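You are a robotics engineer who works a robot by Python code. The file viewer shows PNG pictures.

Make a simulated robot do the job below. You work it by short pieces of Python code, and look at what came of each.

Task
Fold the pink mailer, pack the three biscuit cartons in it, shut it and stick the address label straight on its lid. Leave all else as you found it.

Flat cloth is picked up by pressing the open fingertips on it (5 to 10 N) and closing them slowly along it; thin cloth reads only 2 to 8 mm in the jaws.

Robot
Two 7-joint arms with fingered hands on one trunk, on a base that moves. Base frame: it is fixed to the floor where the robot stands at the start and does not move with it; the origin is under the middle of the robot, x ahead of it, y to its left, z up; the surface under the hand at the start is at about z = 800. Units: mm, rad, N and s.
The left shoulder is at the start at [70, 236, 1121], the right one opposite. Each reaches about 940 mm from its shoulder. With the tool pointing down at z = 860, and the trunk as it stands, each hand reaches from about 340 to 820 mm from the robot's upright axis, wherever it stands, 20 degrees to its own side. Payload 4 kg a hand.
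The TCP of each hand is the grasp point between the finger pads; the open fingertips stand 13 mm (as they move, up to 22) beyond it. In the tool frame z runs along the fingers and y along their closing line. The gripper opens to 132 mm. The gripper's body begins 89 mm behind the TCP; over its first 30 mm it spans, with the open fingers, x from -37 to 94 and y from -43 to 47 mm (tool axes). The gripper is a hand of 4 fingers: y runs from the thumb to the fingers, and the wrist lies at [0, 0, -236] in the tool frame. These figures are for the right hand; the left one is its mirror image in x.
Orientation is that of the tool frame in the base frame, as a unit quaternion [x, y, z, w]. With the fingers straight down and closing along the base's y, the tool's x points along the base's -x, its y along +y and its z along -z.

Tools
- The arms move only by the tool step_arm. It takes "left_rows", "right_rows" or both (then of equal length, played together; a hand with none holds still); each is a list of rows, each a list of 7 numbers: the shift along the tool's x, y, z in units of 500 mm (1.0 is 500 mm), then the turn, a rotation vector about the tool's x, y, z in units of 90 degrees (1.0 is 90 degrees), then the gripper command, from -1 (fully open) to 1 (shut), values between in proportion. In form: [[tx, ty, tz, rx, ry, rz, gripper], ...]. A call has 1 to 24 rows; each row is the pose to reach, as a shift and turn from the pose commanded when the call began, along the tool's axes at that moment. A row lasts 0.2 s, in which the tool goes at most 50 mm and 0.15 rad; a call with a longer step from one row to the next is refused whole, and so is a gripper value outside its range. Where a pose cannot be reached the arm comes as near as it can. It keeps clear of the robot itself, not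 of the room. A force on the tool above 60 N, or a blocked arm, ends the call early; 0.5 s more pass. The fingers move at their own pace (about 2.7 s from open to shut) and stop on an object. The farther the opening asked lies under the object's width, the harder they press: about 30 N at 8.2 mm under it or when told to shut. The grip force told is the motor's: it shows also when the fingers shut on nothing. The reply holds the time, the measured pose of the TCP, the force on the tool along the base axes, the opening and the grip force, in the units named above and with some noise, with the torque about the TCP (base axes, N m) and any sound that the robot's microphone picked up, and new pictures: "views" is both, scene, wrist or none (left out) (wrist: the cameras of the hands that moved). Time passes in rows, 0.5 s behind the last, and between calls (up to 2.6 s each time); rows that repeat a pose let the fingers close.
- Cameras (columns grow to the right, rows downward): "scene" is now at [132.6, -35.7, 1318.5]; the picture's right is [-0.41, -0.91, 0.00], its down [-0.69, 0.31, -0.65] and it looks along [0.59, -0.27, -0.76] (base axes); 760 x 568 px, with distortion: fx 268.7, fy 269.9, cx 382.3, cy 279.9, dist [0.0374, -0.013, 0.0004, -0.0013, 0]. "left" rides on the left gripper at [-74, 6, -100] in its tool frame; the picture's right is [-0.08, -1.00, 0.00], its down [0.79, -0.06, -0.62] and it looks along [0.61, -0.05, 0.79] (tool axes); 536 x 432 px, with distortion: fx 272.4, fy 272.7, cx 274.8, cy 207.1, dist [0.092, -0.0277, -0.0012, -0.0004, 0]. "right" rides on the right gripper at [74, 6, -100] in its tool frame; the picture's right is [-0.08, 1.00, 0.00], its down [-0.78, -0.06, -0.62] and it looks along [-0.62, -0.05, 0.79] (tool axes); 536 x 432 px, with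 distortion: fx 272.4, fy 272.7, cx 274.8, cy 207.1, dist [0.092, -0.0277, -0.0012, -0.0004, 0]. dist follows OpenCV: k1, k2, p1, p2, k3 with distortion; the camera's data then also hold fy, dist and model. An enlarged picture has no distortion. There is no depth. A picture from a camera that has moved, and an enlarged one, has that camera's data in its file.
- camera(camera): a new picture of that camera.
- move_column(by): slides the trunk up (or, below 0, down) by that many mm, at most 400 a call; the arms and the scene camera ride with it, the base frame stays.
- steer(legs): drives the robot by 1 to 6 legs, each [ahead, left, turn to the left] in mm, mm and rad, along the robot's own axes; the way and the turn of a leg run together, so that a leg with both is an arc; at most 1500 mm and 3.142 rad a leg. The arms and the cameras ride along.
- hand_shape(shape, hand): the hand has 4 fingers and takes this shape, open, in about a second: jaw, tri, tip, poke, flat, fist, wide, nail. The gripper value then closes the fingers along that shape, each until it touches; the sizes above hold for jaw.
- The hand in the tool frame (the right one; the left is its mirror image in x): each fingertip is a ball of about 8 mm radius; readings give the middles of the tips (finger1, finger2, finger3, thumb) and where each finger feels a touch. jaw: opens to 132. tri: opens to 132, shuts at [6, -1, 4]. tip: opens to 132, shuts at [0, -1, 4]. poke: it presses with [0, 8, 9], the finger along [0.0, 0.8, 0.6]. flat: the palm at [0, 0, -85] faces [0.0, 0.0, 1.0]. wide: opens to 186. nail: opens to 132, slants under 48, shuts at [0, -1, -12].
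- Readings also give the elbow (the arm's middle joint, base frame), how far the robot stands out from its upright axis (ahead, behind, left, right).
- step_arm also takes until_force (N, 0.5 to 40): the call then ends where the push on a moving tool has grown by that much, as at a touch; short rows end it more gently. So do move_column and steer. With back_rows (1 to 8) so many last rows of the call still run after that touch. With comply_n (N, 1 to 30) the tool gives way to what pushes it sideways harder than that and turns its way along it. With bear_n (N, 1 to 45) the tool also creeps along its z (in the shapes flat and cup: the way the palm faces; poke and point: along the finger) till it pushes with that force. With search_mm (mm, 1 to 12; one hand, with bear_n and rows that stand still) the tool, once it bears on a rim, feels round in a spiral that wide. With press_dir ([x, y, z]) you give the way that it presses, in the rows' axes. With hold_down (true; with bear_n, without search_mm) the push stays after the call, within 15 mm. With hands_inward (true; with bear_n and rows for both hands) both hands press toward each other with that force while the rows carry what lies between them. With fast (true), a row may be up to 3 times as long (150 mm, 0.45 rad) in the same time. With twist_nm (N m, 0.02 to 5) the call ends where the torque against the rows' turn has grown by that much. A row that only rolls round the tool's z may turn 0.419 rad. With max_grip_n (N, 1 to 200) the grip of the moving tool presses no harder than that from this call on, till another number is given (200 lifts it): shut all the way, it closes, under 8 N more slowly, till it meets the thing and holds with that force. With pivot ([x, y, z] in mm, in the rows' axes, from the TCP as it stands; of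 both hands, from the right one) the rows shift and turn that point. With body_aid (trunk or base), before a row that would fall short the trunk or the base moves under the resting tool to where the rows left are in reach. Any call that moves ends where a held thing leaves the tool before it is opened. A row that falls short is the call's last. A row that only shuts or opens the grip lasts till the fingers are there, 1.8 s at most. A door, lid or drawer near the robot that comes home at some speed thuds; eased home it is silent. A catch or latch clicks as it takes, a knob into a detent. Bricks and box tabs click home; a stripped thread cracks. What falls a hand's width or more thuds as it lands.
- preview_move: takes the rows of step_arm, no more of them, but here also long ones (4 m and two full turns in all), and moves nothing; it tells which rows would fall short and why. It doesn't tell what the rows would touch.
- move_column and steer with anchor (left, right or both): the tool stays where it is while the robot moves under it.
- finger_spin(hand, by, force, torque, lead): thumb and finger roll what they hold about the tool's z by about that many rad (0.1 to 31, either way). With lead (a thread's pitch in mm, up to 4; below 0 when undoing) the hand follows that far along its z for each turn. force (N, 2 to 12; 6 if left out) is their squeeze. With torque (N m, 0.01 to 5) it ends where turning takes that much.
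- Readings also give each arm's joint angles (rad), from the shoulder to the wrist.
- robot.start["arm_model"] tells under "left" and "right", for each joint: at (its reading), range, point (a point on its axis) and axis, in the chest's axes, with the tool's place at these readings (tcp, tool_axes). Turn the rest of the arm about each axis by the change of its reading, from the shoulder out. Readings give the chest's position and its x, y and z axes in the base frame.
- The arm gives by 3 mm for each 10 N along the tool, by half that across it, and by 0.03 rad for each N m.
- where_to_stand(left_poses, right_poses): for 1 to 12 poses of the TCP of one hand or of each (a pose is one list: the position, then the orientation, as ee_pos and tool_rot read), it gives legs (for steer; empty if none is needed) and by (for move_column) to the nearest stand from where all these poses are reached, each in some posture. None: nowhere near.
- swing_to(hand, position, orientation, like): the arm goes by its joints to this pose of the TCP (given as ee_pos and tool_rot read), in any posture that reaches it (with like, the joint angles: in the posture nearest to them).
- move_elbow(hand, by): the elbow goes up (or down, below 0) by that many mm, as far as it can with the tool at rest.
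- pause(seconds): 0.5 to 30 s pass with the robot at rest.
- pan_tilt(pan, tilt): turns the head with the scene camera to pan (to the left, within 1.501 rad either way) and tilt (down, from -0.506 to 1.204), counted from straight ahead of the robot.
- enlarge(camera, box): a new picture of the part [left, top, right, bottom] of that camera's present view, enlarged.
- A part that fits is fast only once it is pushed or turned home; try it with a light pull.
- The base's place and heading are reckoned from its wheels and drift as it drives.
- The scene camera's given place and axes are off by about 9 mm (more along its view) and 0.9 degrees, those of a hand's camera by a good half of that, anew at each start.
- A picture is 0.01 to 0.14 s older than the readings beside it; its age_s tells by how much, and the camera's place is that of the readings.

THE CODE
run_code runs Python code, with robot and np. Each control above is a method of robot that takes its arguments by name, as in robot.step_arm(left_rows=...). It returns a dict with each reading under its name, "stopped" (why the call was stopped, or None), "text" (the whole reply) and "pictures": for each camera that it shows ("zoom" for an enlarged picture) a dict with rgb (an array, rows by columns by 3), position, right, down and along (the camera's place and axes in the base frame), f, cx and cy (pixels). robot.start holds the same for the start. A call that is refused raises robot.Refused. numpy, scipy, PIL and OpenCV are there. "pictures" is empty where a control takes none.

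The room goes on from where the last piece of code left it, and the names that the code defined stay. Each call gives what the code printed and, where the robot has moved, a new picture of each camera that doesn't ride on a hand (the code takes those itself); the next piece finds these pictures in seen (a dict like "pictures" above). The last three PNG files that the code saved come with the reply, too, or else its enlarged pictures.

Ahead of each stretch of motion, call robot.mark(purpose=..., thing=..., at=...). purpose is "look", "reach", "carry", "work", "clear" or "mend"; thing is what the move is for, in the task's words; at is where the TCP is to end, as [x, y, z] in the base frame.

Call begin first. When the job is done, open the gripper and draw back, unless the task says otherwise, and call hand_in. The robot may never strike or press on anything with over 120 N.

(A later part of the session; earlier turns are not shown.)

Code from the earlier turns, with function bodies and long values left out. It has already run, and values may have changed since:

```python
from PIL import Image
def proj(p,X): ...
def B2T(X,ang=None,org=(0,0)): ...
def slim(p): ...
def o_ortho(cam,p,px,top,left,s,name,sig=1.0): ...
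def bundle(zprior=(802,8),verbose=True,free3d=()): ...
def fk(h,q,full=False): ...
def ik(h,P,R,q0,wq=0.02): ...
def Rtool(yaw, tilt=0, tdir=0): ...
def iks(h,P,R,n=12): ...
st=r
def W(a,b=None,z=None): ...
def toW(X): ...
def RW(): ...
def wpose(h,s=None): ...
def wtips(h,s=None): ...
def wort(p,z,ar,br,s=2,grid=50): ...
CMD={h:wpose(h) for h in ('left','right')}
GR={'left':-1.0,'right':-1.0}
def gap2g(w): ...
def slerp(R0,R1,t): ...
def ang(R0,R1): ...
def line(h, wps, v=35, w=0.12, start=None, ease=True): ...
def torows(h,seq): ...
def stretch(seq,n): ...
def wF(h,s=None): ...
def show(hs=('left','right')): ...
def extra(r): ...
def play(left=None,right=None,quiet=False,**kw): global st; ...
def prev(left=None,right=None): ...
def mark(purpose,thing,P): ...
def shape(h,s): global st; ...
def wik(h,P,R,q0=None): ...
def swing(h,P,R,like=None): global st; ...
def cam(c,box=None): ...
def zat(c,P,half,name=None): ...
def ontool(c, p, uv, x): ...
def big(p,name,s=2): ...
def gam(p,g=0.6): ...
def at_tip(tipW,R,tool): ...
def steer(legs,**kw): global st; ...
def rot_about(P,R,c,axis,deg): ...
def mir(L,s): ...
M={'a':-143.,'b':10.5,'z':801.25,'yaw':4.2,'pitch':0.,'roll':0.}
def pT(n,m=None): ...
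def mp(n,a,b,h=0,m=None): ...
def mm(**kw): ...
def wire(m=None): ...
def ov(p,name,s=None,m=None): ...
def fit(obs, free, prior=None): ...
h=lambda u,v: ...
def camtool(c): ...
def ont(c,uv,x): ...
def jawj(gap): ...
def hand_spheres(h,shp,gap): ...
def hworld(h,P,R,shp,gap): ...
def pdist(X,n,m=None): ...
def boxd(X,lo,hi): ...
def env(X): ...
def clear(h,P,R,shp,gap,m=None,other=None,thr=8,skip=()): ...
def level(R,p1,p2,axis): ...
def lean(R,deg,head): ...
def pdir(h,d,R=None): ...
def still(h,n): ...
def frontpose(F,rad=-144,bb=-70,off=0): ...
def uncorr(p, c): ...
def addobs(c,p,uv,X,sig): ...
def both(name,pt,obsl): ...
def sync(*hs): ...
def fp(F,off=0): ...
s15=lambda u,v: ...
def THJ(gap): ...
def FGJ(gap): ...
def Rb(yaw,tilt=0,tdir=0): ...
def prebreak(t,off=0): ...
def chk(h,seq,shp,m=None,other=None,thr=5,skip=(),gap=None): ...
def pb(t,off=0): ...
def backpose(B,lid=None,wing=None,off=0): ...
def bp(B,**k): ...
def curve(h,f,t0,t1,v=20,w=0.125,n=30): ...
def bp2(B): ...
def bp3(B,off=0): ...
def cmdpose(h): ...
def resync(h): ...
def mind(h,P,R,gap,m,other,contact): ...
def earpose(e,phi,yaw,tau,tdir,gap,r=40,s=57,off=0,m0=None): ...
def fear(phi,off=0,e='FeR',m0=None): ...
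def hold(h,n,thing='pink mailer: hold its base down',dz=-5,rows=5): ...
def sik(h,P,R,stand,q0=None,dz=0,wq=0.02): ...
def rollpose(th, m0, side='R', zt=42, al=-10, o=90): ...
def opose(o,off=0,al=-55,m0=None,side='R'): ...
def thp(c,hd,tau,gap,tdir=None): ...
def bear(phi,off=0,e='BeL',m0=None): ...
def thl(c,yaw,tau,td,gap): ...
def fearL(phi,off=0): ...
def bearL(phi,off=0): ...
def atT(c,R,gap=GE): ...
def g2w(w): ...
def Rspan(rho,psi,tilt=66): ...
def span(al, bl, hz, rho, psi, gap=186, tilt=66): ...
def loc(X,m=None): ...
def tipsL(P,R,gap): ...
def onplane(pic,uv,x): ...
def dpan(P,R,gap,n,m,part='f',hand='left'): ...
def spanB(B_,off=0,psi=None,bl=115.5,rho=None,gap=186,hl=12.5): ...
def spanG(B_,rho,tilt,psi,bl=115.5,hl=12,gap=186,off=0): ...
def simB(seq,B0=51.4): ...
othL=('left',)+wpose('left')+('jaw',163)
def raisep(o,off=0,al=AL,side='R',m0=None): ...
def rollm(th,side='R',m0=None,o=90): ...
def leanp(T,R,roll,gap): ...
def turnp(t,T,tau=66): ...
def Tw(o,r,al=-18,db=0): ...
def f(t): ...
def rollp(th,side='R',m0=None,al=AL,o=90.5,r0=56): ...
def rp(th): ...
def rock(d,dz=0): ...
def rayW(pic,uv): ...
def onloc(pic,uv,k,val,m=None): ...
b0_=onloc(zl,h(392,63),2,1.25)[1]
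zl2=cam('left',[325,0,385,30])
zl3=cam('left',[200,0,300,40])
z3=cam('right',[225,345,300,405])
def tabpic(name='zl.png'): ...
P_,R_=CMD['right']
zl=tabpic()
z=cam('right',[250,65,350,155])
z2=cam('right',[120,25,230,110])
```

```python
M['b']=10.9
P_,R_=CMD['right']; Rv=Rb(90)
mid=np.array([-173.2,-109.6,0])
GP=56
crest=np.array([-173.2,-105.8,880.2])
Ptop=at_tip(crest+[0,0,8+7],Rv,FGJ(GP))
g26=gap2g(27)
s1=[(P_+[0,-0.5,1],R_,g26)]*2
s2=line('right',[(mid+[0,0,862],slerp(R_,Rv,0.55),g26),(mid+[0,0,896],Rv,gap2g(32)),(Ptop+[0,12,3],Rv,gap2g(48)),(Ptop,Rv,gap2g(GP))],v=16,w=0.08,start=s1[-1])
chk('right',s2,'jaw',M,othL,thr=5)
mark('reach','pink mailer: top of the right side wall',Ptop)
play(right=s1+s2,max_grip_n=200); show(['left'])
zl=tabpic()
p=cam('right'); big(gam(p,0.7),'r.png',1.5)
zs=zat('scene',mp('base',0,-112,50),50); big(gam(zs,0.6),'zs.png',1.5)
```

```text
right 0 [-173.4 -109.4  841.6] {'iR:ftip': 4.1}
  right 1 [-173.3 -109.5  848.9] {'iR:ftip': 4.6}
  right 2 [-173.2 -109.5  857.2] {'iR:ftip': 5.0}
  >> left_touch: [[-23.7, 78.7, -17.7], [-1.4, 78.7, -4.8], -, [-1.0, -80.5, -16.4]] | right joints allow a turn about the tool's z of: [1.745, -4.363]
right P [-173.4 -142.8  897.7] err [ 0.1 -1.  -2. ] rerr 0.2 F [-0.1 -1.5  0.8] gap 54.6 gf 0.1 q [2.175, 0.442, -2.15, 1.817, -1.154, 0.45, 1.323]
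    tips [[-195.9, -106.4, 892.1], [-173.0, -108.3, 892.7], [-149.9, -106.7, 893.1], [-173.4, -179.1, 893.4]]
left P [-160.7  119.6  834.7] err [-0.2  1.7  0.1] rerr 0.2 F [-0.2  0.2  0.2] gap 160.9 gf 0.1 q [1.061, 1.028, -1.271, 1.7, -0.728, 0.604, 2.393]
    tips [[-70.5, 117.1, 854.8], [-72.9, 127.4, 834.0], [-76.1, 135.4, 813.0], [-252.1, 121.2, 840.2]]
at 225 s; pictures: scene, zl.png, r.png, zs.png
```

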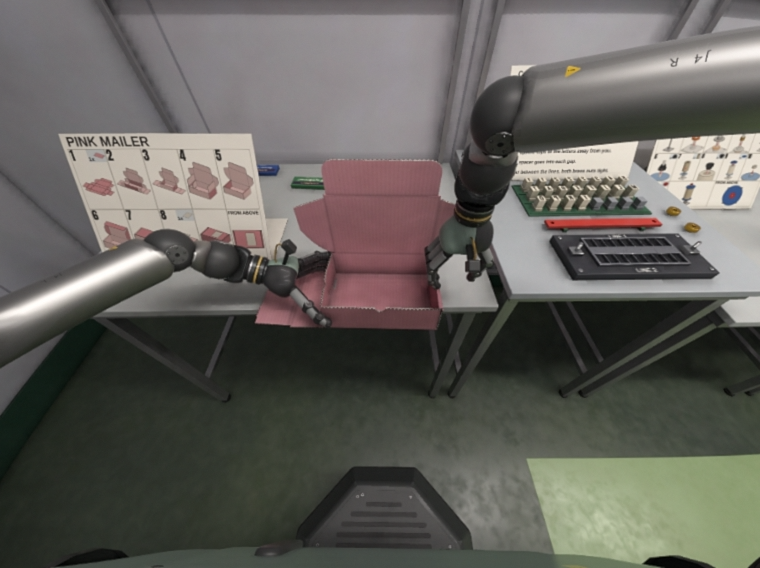

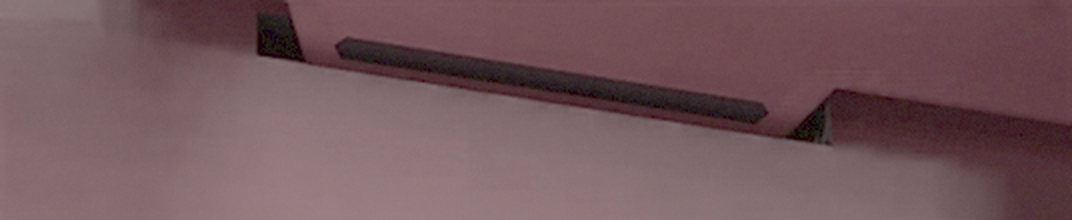

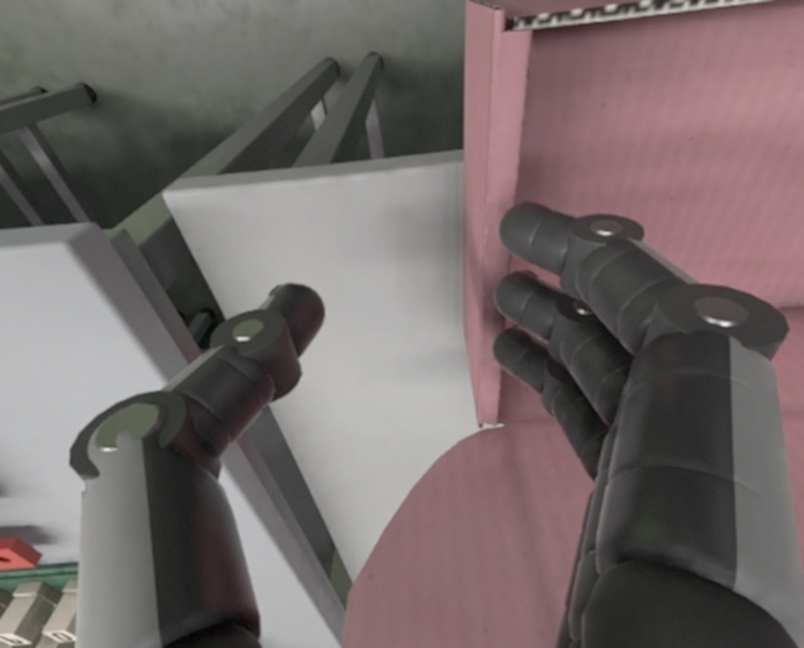

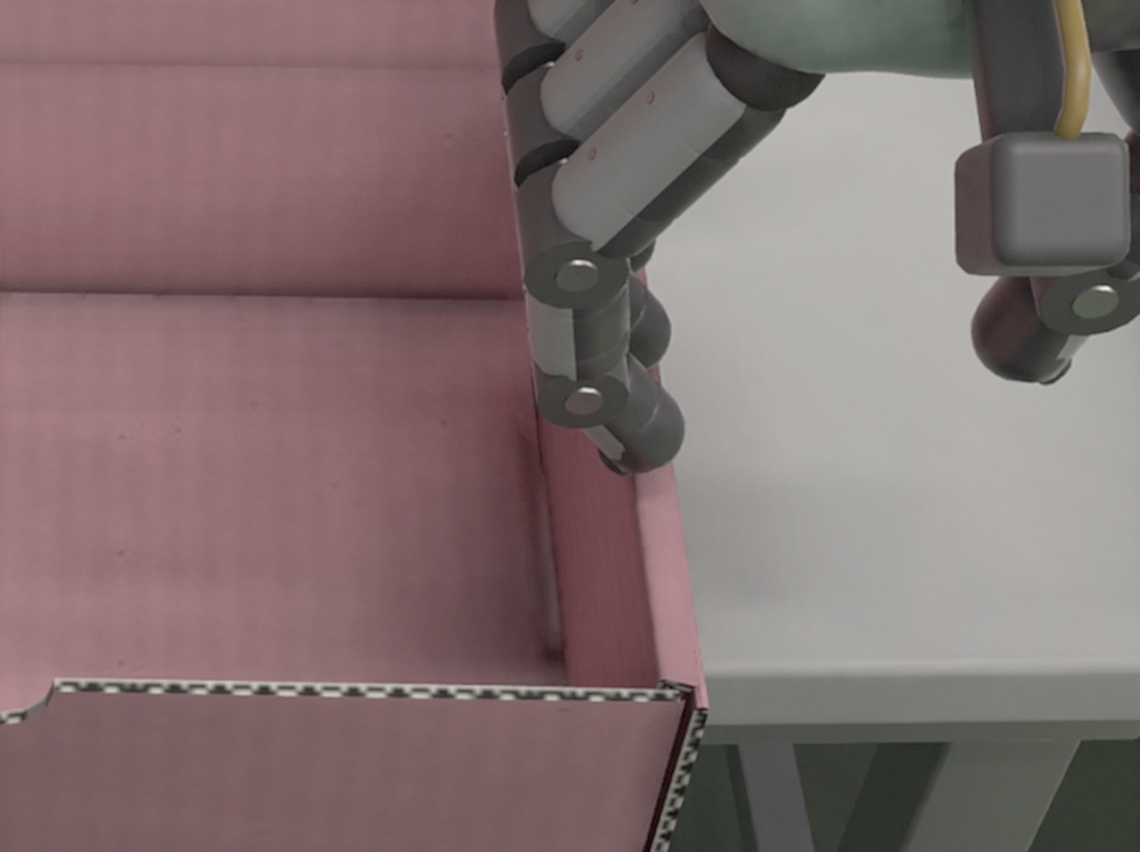

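```python
def onW(pic,uv,z):
    o,d=rayW(pic,uv); return o+d*(z-o[2])/d[2]
zz=cam('right',[290,0,370,160]); big(gam(zz,0.7),'zz.png',1.6)
for uv in ((493,12),(504,33),(489,150),(503,150),(479,424),(497,424)): print(uv,onW(p,s15(*uv),879).round(1))
for uv in ((662,680),(705,705),(636,480),(672,480)): print(uv,onW(zs,s15(*uv),879).round(1))
print(toW(p['position']), onW(p,s15(527,229),892.3).round(1), onW(zs,s15(648,435),892.3).round(1), wtips('right')[0])
```

```text
(493, 12) [-243.4 -113.7  879. ]
(504, 33) [-239.3 -110.9  879. ]
(489, 150) [-213.3 -113.4  879. ]
(503, 150) [-212.9 -109.5  879. ]
(479, 424) [ -88.8 -114.2  879. ]
(497, 424) [ -88.3 -105.8  879. ]
(662, 680) [-240.1 -105.2  879. ]
(705, 705) [-245.2 -112.   879. ]
(636, 480) [-196.2 -105.8  879. ]
(672, 480) [-196.1 -112.3  879. ]
[-250.8 -131.3  999. ] [-194.9 -103.9  892.3] [-196.3 -105.9  892.3] [-195.9 -106.4  892.1]
at 225 s; pictures: zz.png
```

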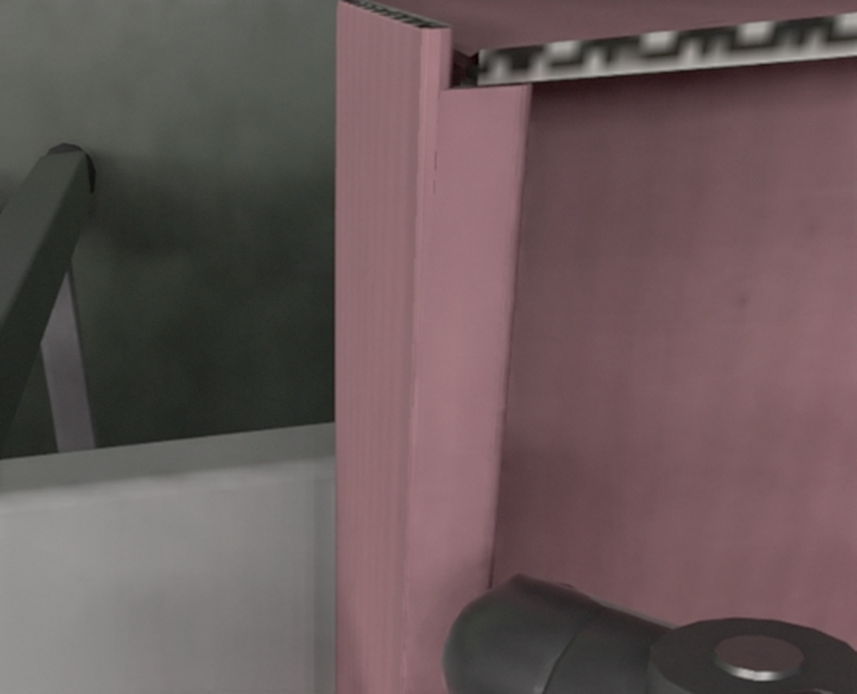

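```python
P_,R_=CMD['right']; g_=GR['right']
seq=[(P_+[0,0.3,-dz],R_,g_) for dz in (4,8,11,14,17,20,23,23,23)]
mark('work','pink mailer: press the right inner wall down till its tabs click',seq[-1][0])
r=play(right=seq,until_force=36); show(['left'])
zl=tabpic()
zz=cam('right',[290,0,370,160]); big(gam(zz,0.7),'zz.png',1.6)
zs=zat('scene',mp('base',0,-112,50),50); big(gam(zs,0.6),'zs.png',1.5)
```

```text
>> left_mean force: [-0.03, -0.61, 0.03] | left_touch: [[-23.5, 78.6, -9.9], -, -, [-0.9, -80.4, -10.0]] | right_mean force: [0.29, 0.59, 0.54] | right joints allow a turn about the tool's z of: [1.745, -4.363]
right P [-173.8 -142.2  876.9] err [-0.2 -0.7  0.2] rerr 0.1 F [-0.1  0.7 -0.4] gap 55.9 gf 0.0 q [2.129, 0.445, -2.157, 1.82, -1.133, 0.401, 1.328]
    tips [[-195.8, -104.8, 871.4], [-172.9, -105.3, 870.8], [-150.7, -105.3, 870.4], [-173.8, -178.5, 872.6]]
left P [-161.1  119.7  835. ] err [-0.5  1.8  0.4] rerr 0.2 F [-0.6 -0.1 -0.7] gap 159.8 gf 0.4 q [1.061, 1.028, -1.269, 1.702, -0.728, 0.604, 2.395]
    tips [[-72.5, 117.3, 855.2], [-75.2, 127.6, 834.7], [-76.5, 135.6, 813.3], [-251.5, 120.3, 840.0]]
at 227 s; pictures: scene, zl.png, zz.png, zs.png
```

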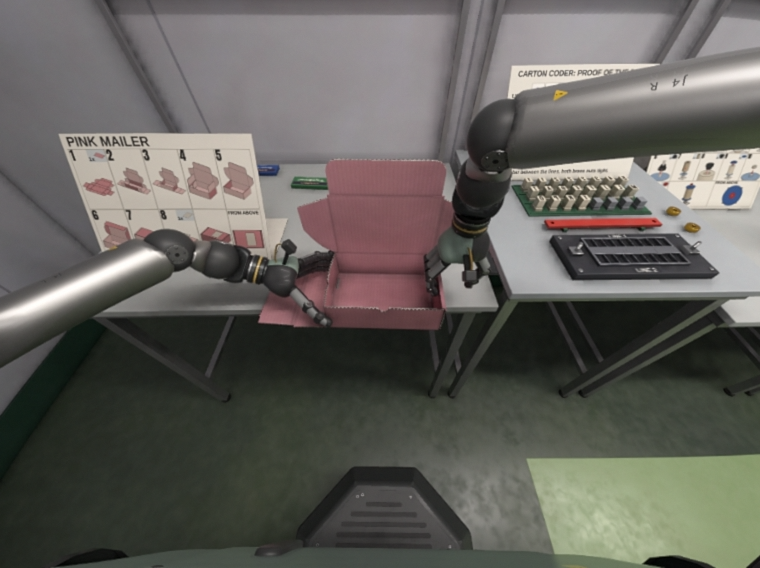

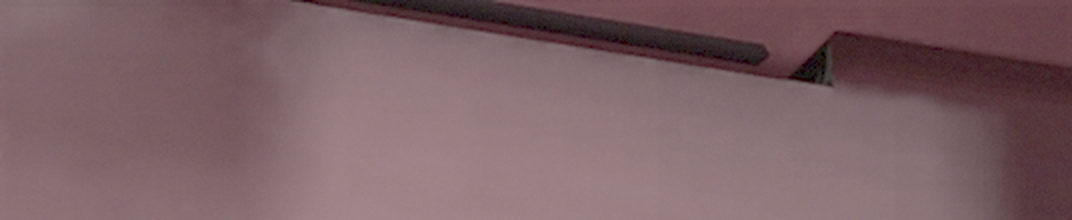

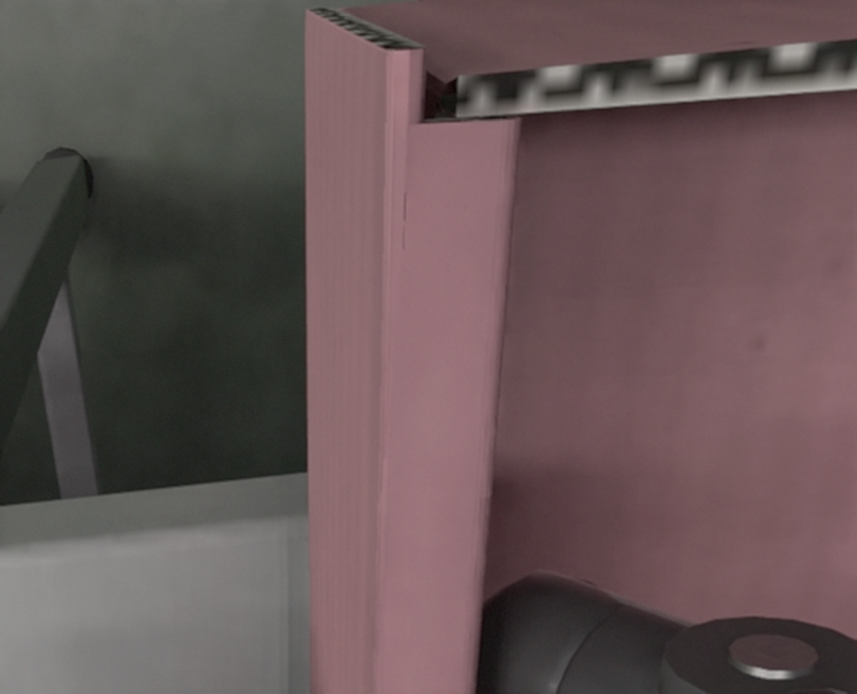

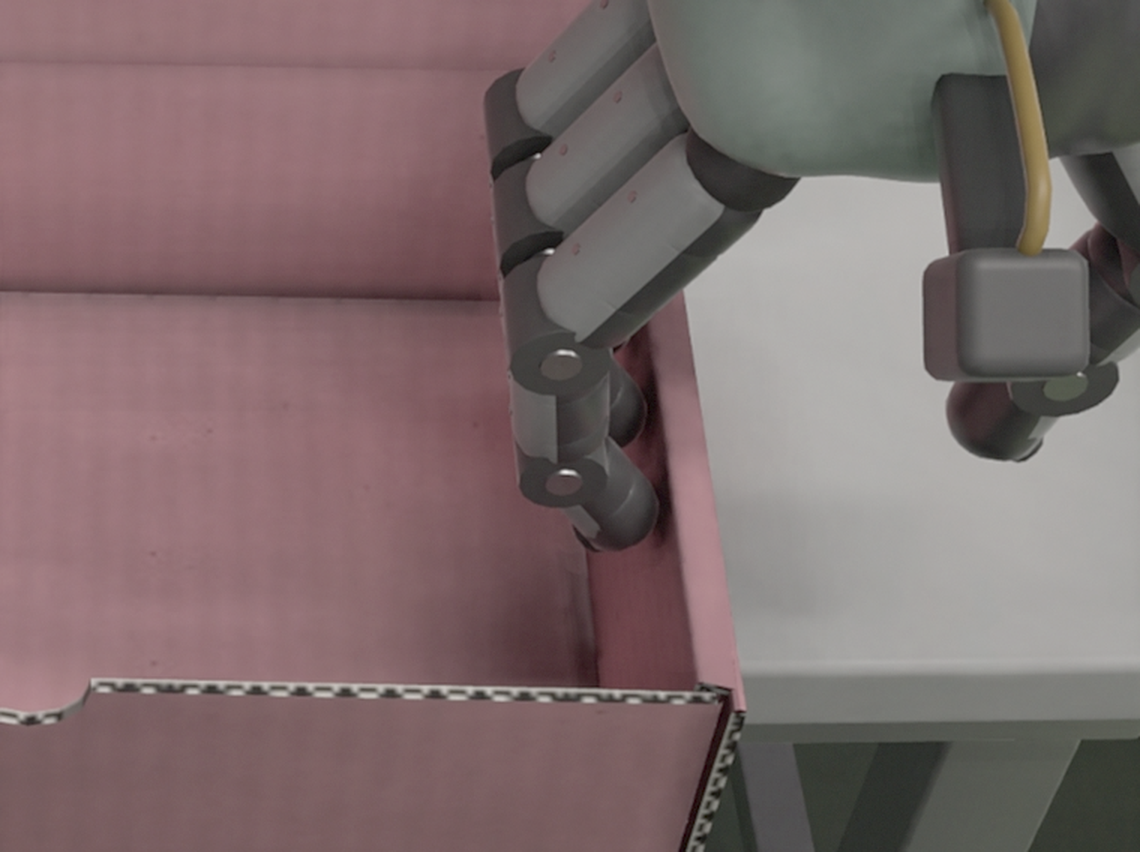

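```python
print([onW(zs,s15(*uv),879).round(1).tolist() for uv in ((700,683),(741,708),(672,480),(708,480))])
cr=onW(zs,s15(675,480),879); M['b']=float(cr[1]+117.0); print(M['b'])
def backp(side,dz,al=-8,tilt=50,db=0):
    s=1 if side=='R' else -1
    R=Rb(s*90,tilt,s*90); J=jawj(0); mid=(J[4]+J[5])/2
    c=mp('base',al,-s*117+db,79+9.5+dz); return at_tip(c,R,[0,mid[0],mid[1]]),R,1.0
P_,R_=CMD['right']
wp=[(P_+[0,4,26],R_,gap2g(45)),(P_+[2,35,42],Rb(90,25,90),gap2g(18)),backp('R',14),backp('R',7)]
seq=line('right',wp,v=16,w=0.11); print(len(seq)); chk('right',seq,'jaw',M,othL,thr=8,gap=None)
mark('mend','pink mailer: top of the right side wall',seq[-1][0])
play(right=seq+[seq[-1]]); print(st['right_fingertips'])
p=cam('right'); big(gam(p,0.7),'r.png',1.5)
zs=zat('scene',mp('base',0,-112,70),50); big(gam(zs,0.6),'zs.png',1.5)
```

```text
[[-240.9, -111.7, 879.0], [-246.0, -118.1, 879.0], [-196.3, -112.3, 879.0], [-196.2, -118.9, 879.0]]
4.151710378980368
13
  right 0 [-173.6 -140.   886.6] {'FeR:ftip': 4.4, 'oR:ftip': 3.1, 'sR:ftip': -3.0, 'iR:ftip': -3.0}
  right 1 [-173.6 -138.4  897. ] {'sR:ftip': 6.2, 'iR:ftip': 6.2}
  >> left_touch: [[-23.9, 79.1, -8.2], -, -, [-0.1, -80.0, -8.2]] | right joints allow a turn about the tool's z of: [1.92, -4.363]
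right P [-171.2  -72.8  907.2] err [-0.2 -3.  -2.2] rerr 0.3 F [-0.8  0.7 -0.4] gap 0.0 gf 30.1 q [1.843, 0.929, -1.974, 1.897, -0.538, 0.527, 1.222]
    tips [[-194.9, -71.2, 904.1], [-170.9, -62.1, 909.0], [-147.8, -69.9, 906.3], [-171.2, -72.6, 902.1]]
[[23.7, -1.5, 3.2], [-0.2, 8.2, 7.1], [-23.3, 1.3, 2.9], [0.0, -3.8, 3.4]]
at 230 s; pictures: scene, r.png, zs.png
```

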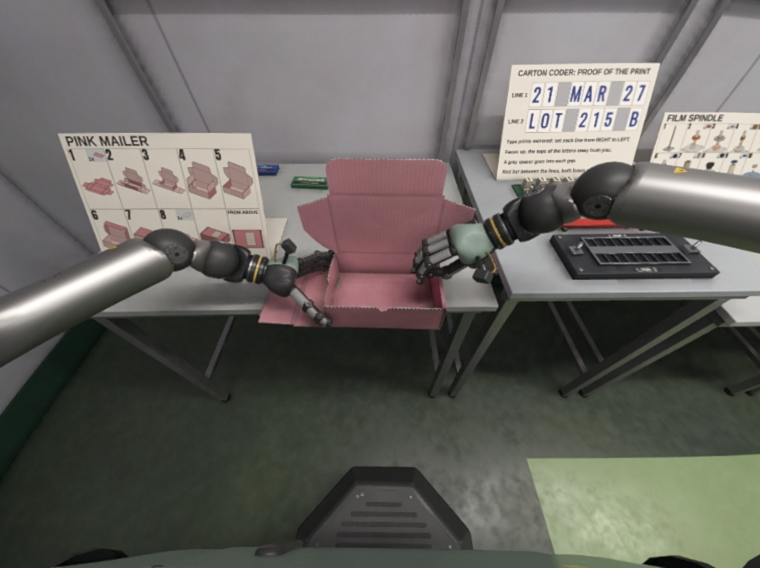

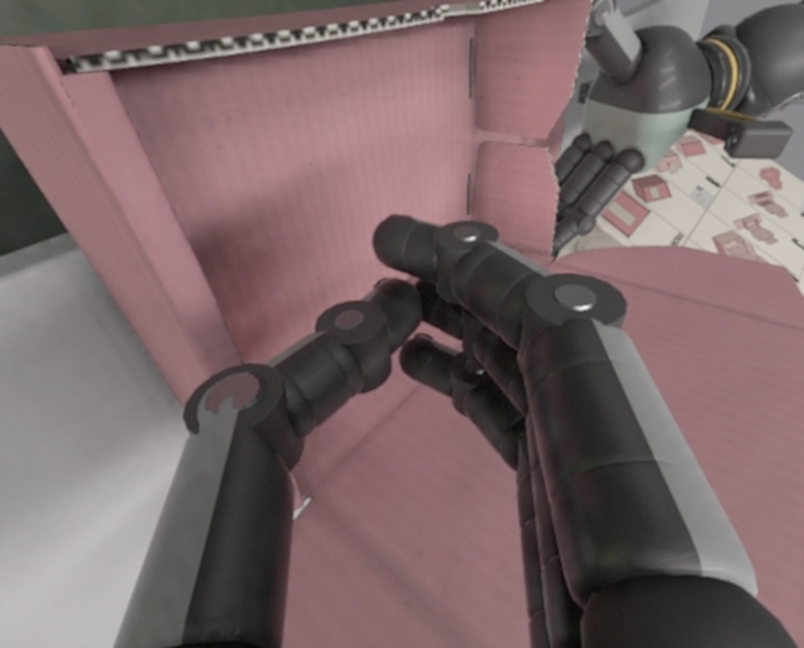

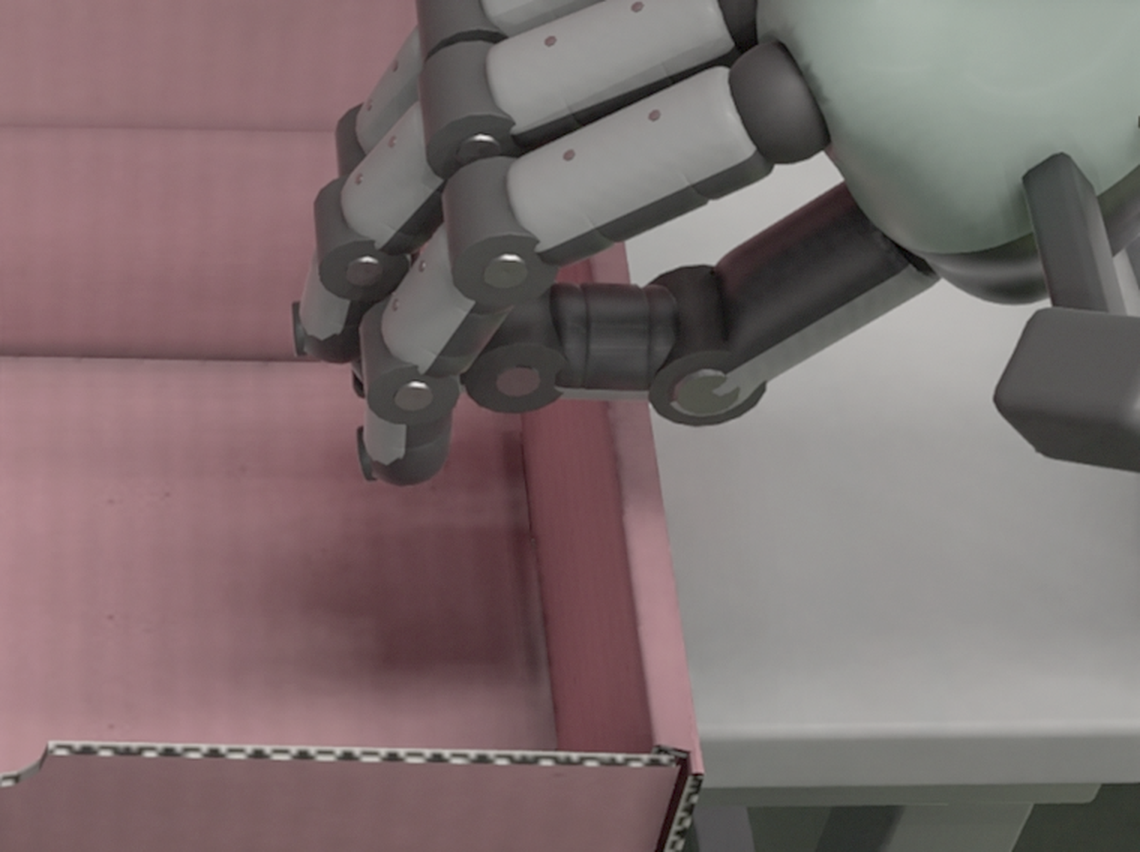

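```python
P_,R_=CMD['right']
seq=[(P_+[0,0.5,-dz],R_,1.0) for dz in (4,8,11,14,17,20,23,23,23)]
mark('work','pink mailer: press the right inner wall down till its tabs click',seq[-1][0])
r=play(right=seq,until_force=38); show(['left']); print(st['right_fingertips'])
zl=tabpic()
p=cam('right'); big(gam(p,0.7),'r.png',1.5)
zs=zat('scene',mp('base',0,-112,70),50); big(gam(zs,0.6),'zs.png',1.5)
```

```text
>> left_mean force: [0.02, 0.42, -0.16] | left_touch: [[-24.8, 78.7, -9.0], -, -, [-0.7, -80.0, -8.8]] | right_mean force: [-2.0, -0.73, 8.77] | right_touch: [-, -, -, [-0.2, -37.8, -27.7]] | right joints allow a turn about the tool's z of: [1.92, -4.363]
right P [-170.7  -71.4  891.1] err [ 0.2 -2.   4.7] rerr 0.5 F [-1.9 -1.6  8.9] gap 0.0 gf 30.1 q [1.824, 0.913, -2.004, 1.888, -0.51, 0.499, 1.204]
    tips [[-194.1, -73.5, 887.7], [-170.1, -56.7, 895.3], [-148.2, -71.2, 888.1], [-170.7, -70.8, 892.5]]
left P [-161.3  118.2  834.4] err [-0.7  0.3 -0.2] rerr 0.2 F [-0.3  1.2 -0.4] gap 159.7 gf 0.9 q [1.061, 1.026, -1.271, 1.698, -0.728, 0.606, 2.393]
    tips [[-72.7, 115.9, 854.6], [-75.2, 124.3, 833.9], [-76.7, 134.2, 812.7], [-251.7, 118.9, 839.4]]
[[23.3, -4.1, 0.4], [-0.5, 12.7, 8.4], [-22.5, -2.0, 2.3], [0.0, 1.4, -0.5]]
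at 234 s; pictures: scene, zl.png, r.png, zs.png
```

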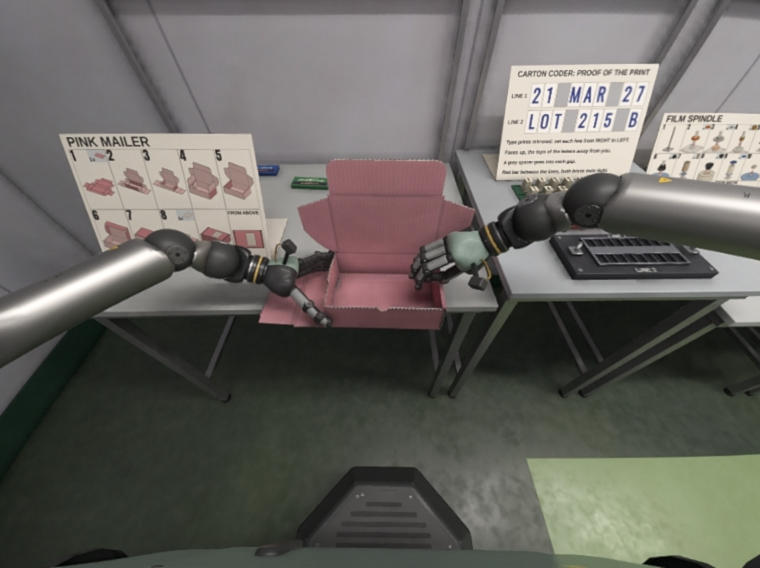

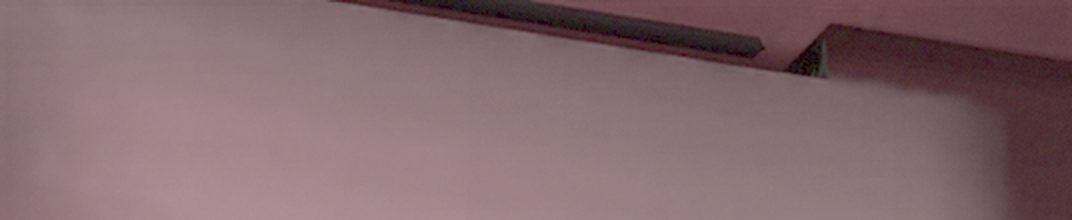

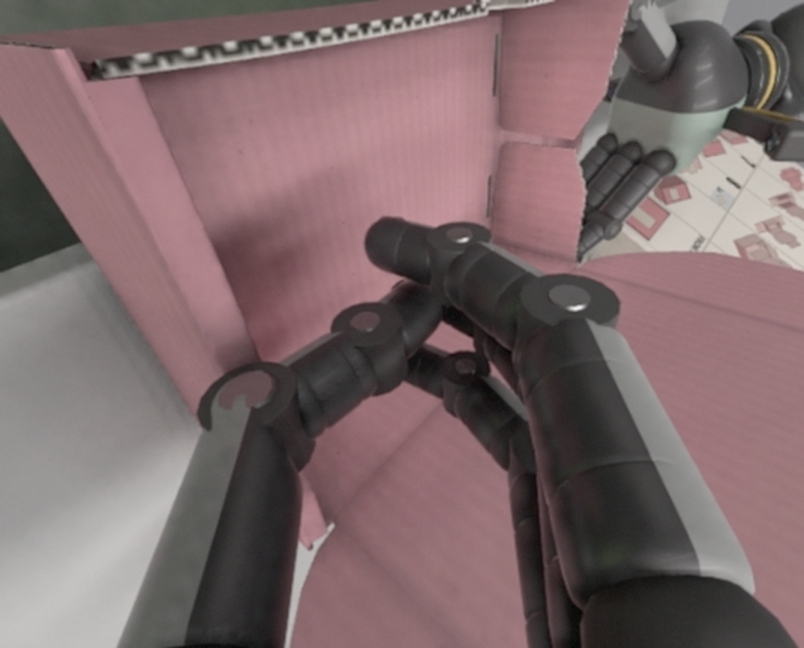

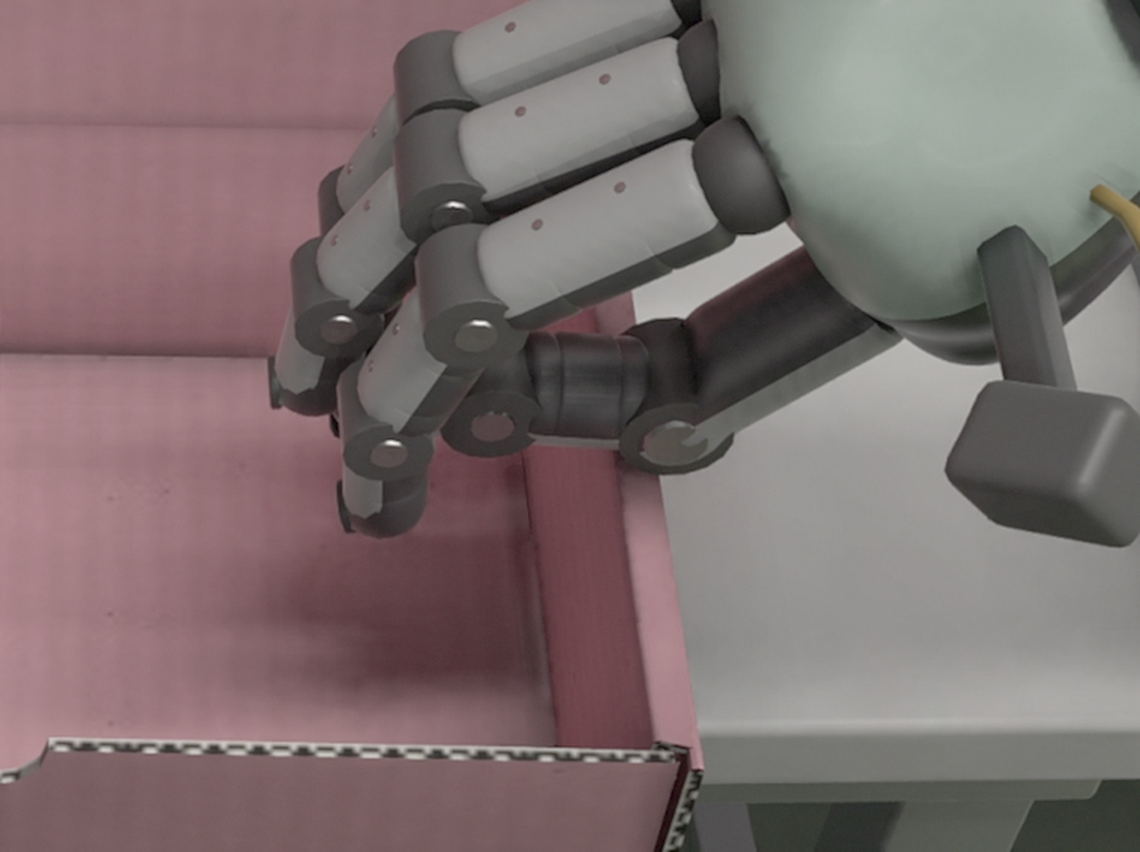

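```python
P_,R_=CMD['right']; Cc=P_+R_@np.array([0,-37.8,-27.7]); ax=pT('base')[0][:,0]
seq=[]
for dz in (3,6,9,12,15,18,18,18):
    p2,r2=rot_about(P_,R_,Cc,ax,-7*dz/18); seq.append((p2+[0,0,-dz],r2,1.0))
print(np.degrees(np.arccos(-seq[-1][1][2,2])))
r=play(right=seq,until_force=28); show(['left']); print(st['right_fingertips'])
zl=tabpic()
zs=zat('scene',mp('base',0,-112,70),50); big(gam(zs,0.6),'zs.png',1.5)
```

```text
43.00000000000001
  >> left_touch: [[-23.0, 78.4, -6.0], -, -, [-0.2, -79.1, -6.7]] | right_touch: [-, -, -, [-0.5, -38.8, -27.6]] | right joints allow a turn about the tool's z of: [1.92, -4.363] | stopped in row 7 (right hand): the force on the tool changed by as much as was asked; the commanded pose now lies on the row's line, as far along as the tool got
STOPPED stopped in row 7 (right hand): the force on the tool changed by as much as was asked; the commanded pose now lies on the row's line, as far along as the tool got
right P [-166.5  -70.   884.7] err [3.  0.3 1.1] rerr 0.7 F [ 1.8 -1.   5.8] gap 0.0 gf 30.5 q [1.878, 0.846, -2.005, 1.892, -0.623, 0.438, 1.227]
    tips [[-189.4, -69.6, 880.9], [-165.7, -56.7, 885.8], [-142.7, -68.2, 881.5], [-165.8, -68.4, 884.1]]
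left P [-161.   118.5  834.1] err [-0.4  0.6 -0.5] rerr 0.2 F [ 0.2  0.5 -0.3] gap 157.3 gf 0.8 q [1.061, 1.028, -1.271, 1.7, -0.73, 0.606, 2.393]
    tips [[-72.4, 116.2, 854.3], [-74.9, 124.6, 833.6], [-76.4, 134.5, 812.4], [-249.7, 118.4, 838.2]]
[[23.0, -2.2, 2.6], [-0.6, 10.6, 8.0], [-23.7, -0.9, 4.0], [-0.6, 0.7, 1.5]]
at 238 s; pictures: scene, zl.png, zs.png
```

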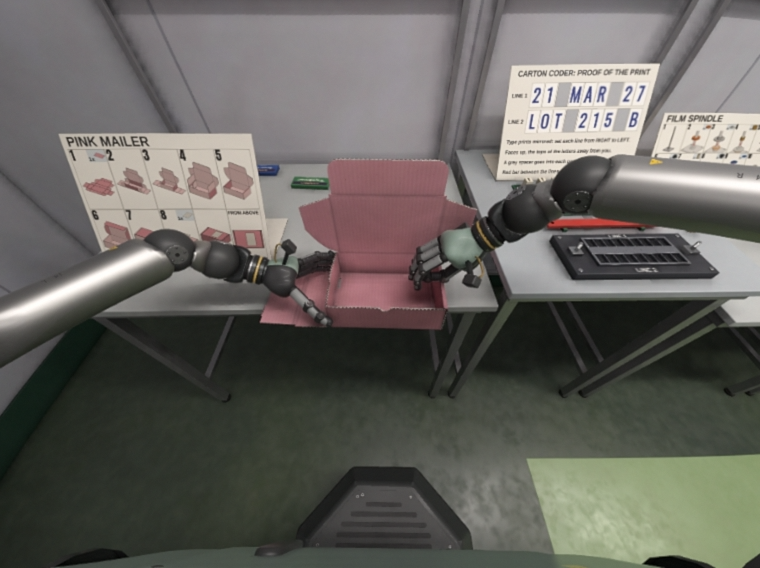

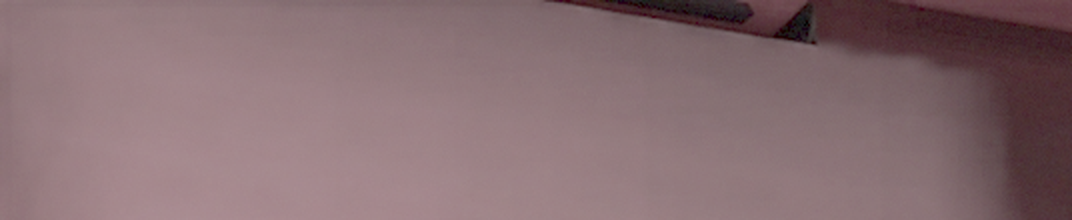

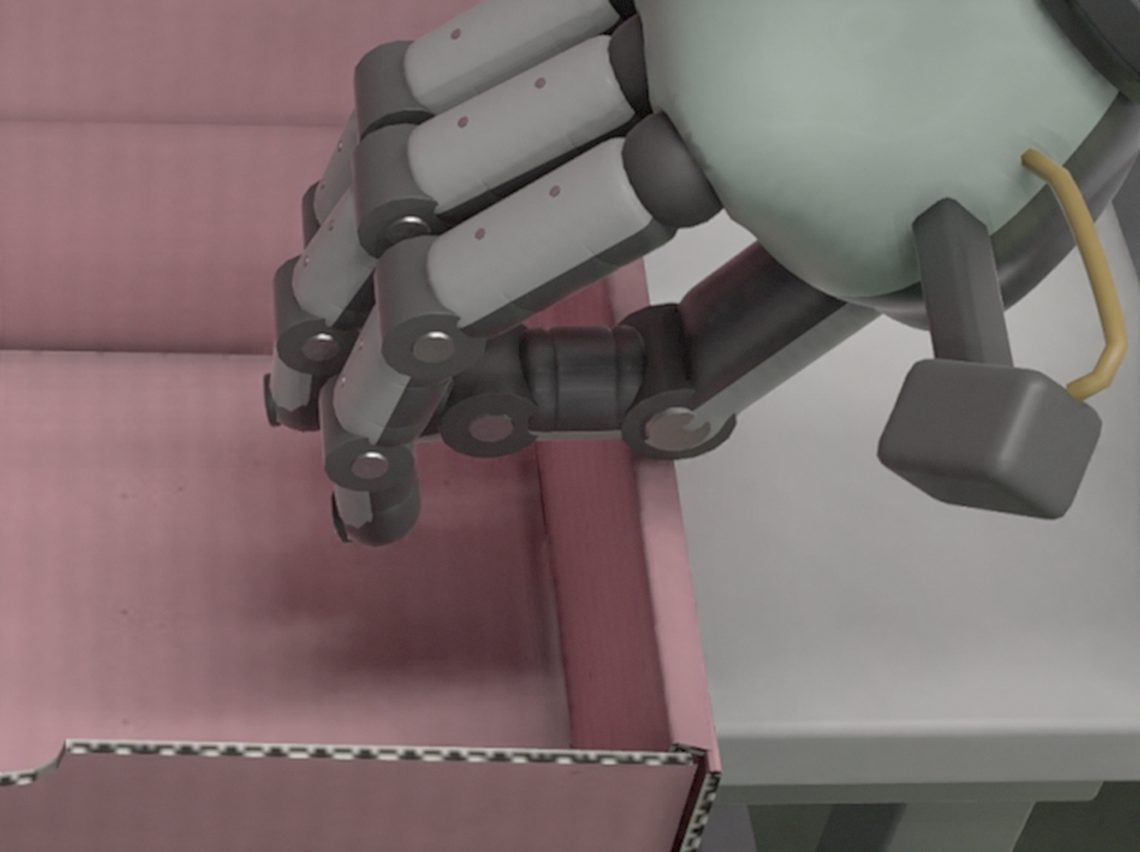

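```python
p=cam('right'); big(gam(p,0.7),'r.png',1.5)
M['b']=1.5
uv=proj(p,W(mp('base',76,-117,77)))[0]; print(uv)
z3=cam('right',[uv[0]-40,min(uv[1]-32,368),uv[0]+40,min(uv[1]+32,432)]); big(gam(z3,0.55),'z3.png',2)
zs2=zat('scene',mp('base',-77,-117,70),14); big(gam(zs2,0.6),'zs.png',1.3)
```

```text
[212.7 350.8]
at 241 s; pictures: r.png, z3.png, zs.png
```

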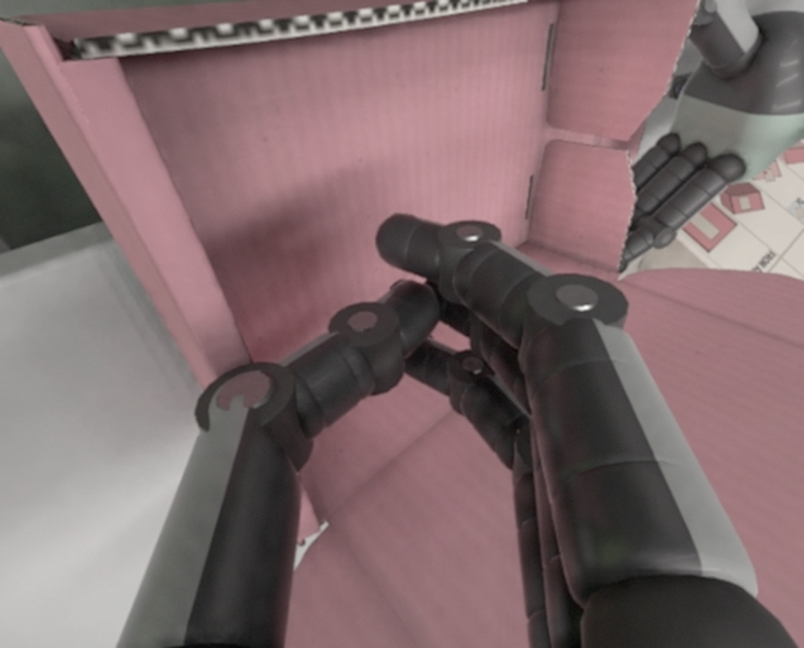

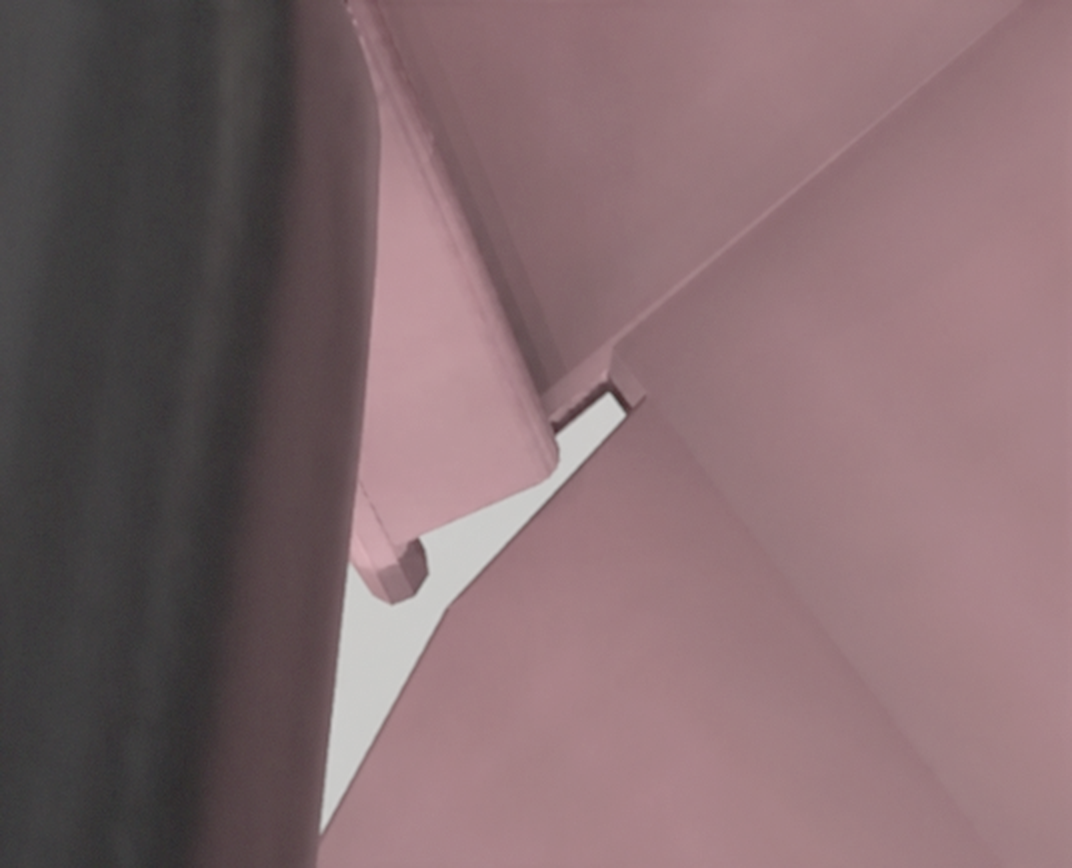

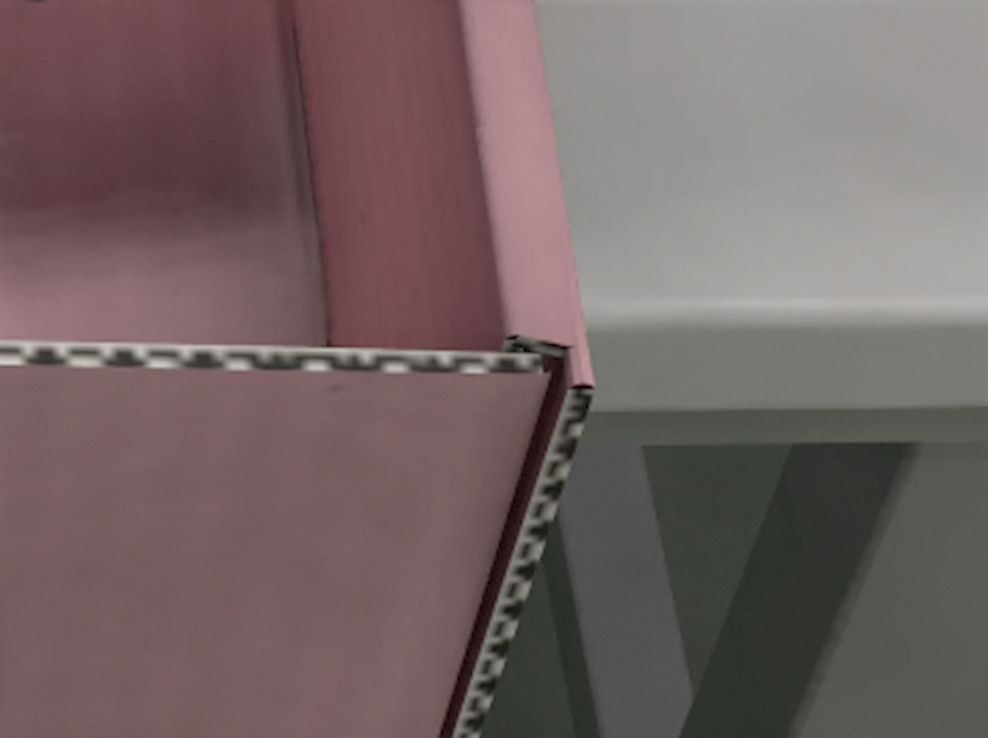

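```python
print(loc(toW(z3['position'])))
for n_,uv,zz_ in (('back top inner',(545,397),76),('back top inner',(612,340),76),('back top outer',(553,430),76),('back top outer',(608,382),76),('spine end outer',(410,540),77.4),('spine end inner',(545,478),79.3),('outer wall end',(397,603),76.3)):
    print(n_,onloc(z3,h(*uv),2,zz_).round(1),onloc(z3,h(*uv),0,77).round(1))
for n_,uv,zz_ in (('front top inner',(0,341),76),('front top inner',(505,350),76),('front top outer',(550,373),76),('spine end outer',(570,346),77.4),('spine end inner',(512,335),79.3),('outer wall end',(583,387),76.3)):
    print(n_,onloc(zs2,np.array(uv)/1.3,2,zz_).round(1))
pl=cam('left'); big(gam(pl,0.7),'l.png',1.5)
```

```text
[[ -83.4 -133.5  161.1]]
back top inner [  75.  -116.5   76. ] [  77.  -116.3   74.9]
back top inner [  74.9 -113.1   76. ] [  77.  -112.8   74.9]
back top outer [  77.6 -116.7   76. ] [  77.  -116.8   76.3]
back top outer [  77.5 -113.9   76. ] [  77.  -113.9   76.3]
spine end outer [  74.3 -123.8   77.4] [  77.  -123.6   76. ]
spine end inner [  74.1 -118.4   79.3] [  77.  -118.1   77.8]
outer wall end [  79.9 -125.2   76.3] [  77.  -125.3   77.8]
front top inner [-78.3 -68.   76. ]
front top inner [ -78.5 -117.6   76. ]
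front top outer [ -81.1 -121.6   76. ]
spine end outer [ -78.8 -123.6   77.4]
spine end inner [ -78.9 -117.6   79.3]
outer wall end [ -82.9 -124.6   76.3]
at 243 s; pictures: l.png
```

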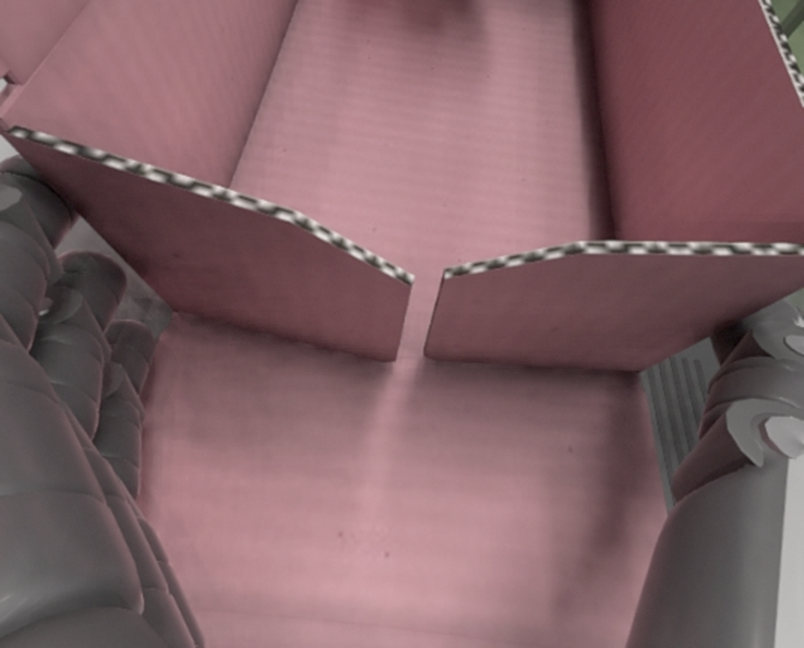

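```python
resync('right'); P_,R_=CMD['right']; PL,RL=CMD['left']; gl=GR['left']
dzs=[3,6,9,12,15,17,18,18,18,18,18,18,18,18]
Rs=[(P_+[0,2.0*dz/18,-dz],R_,1.0) for dz in dzs]
gaps=[161]*7+[164,167,171,176,182,186,186]
Ls=[(PL,RL,g2w(w) if w>161 else gl) for w in gaps]
mark('work','pink mailer: press the right inner wall down till its tabs click',Rs[-1][0])
r=play(left=Ls,right=Rs); print(st['right_fingertips'])
pl=cam('left'); big(gam(pl,0.7),'l.png',1.5)
zl=cam('left',[300,0,400,30]); big(gam(zl,0.5),'zl.png',1.5)
zs=zat('scene',mp('base',-20,-112,60),50); big(gam(zs,0.6),'zs.png',1.5)
```

```text
>> left_mean force: [-0.12, -0.17, 0.07] | right_mean force: [-6.95, -4.79, 38.17] | right_touch: [-, -, -, [0.2, -36.7, -28.5]] | left joints allow a turn about the tool's z of: [5.76, -0.698] | right joints allow a turn about the tool's z of: [1.92, -4.363]
left P [-160.8  118.1  834. ] err [-0.3  0.3 -0.6] rerr 0.3 F [-0.   0.1  0. ] gap 184.9 gf 0.1 q [1.065, 1.018, -1.274, 1.682, -0.731, 0.611, 2.386]
    tips [[-57.8, 124.4, 859.0], [-60.9, 134.5, 837.5], [-62.1, 144.1, 817.2], [-262.6, 128.5, 843.5]]
right P [-165.5  -71.2  882.2] err [ 3.8 -3.  16.1] rerr 2.6 F [-4.1 -7.4 37.2] gap 0.0 gf 29.8 q [1.878, 0.827, -2.007, 1.887, -0.642, 0.414, 1.227]
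    tips [[-188.0, -68.2, 879.2], [-165.1, -56.1, 883.8], [-142.8, -66.8, 881.5], [-165.5, -68.0, 884.0]]
[[22.7, 0.4, 3.4], [-0.1, 12.6, 8.5], [-22.6, 2.8, 4.1], [0.0, 3.6, 0.7]]
at 251 s; pictures: scene, l.png, zl.png, zs.png
```

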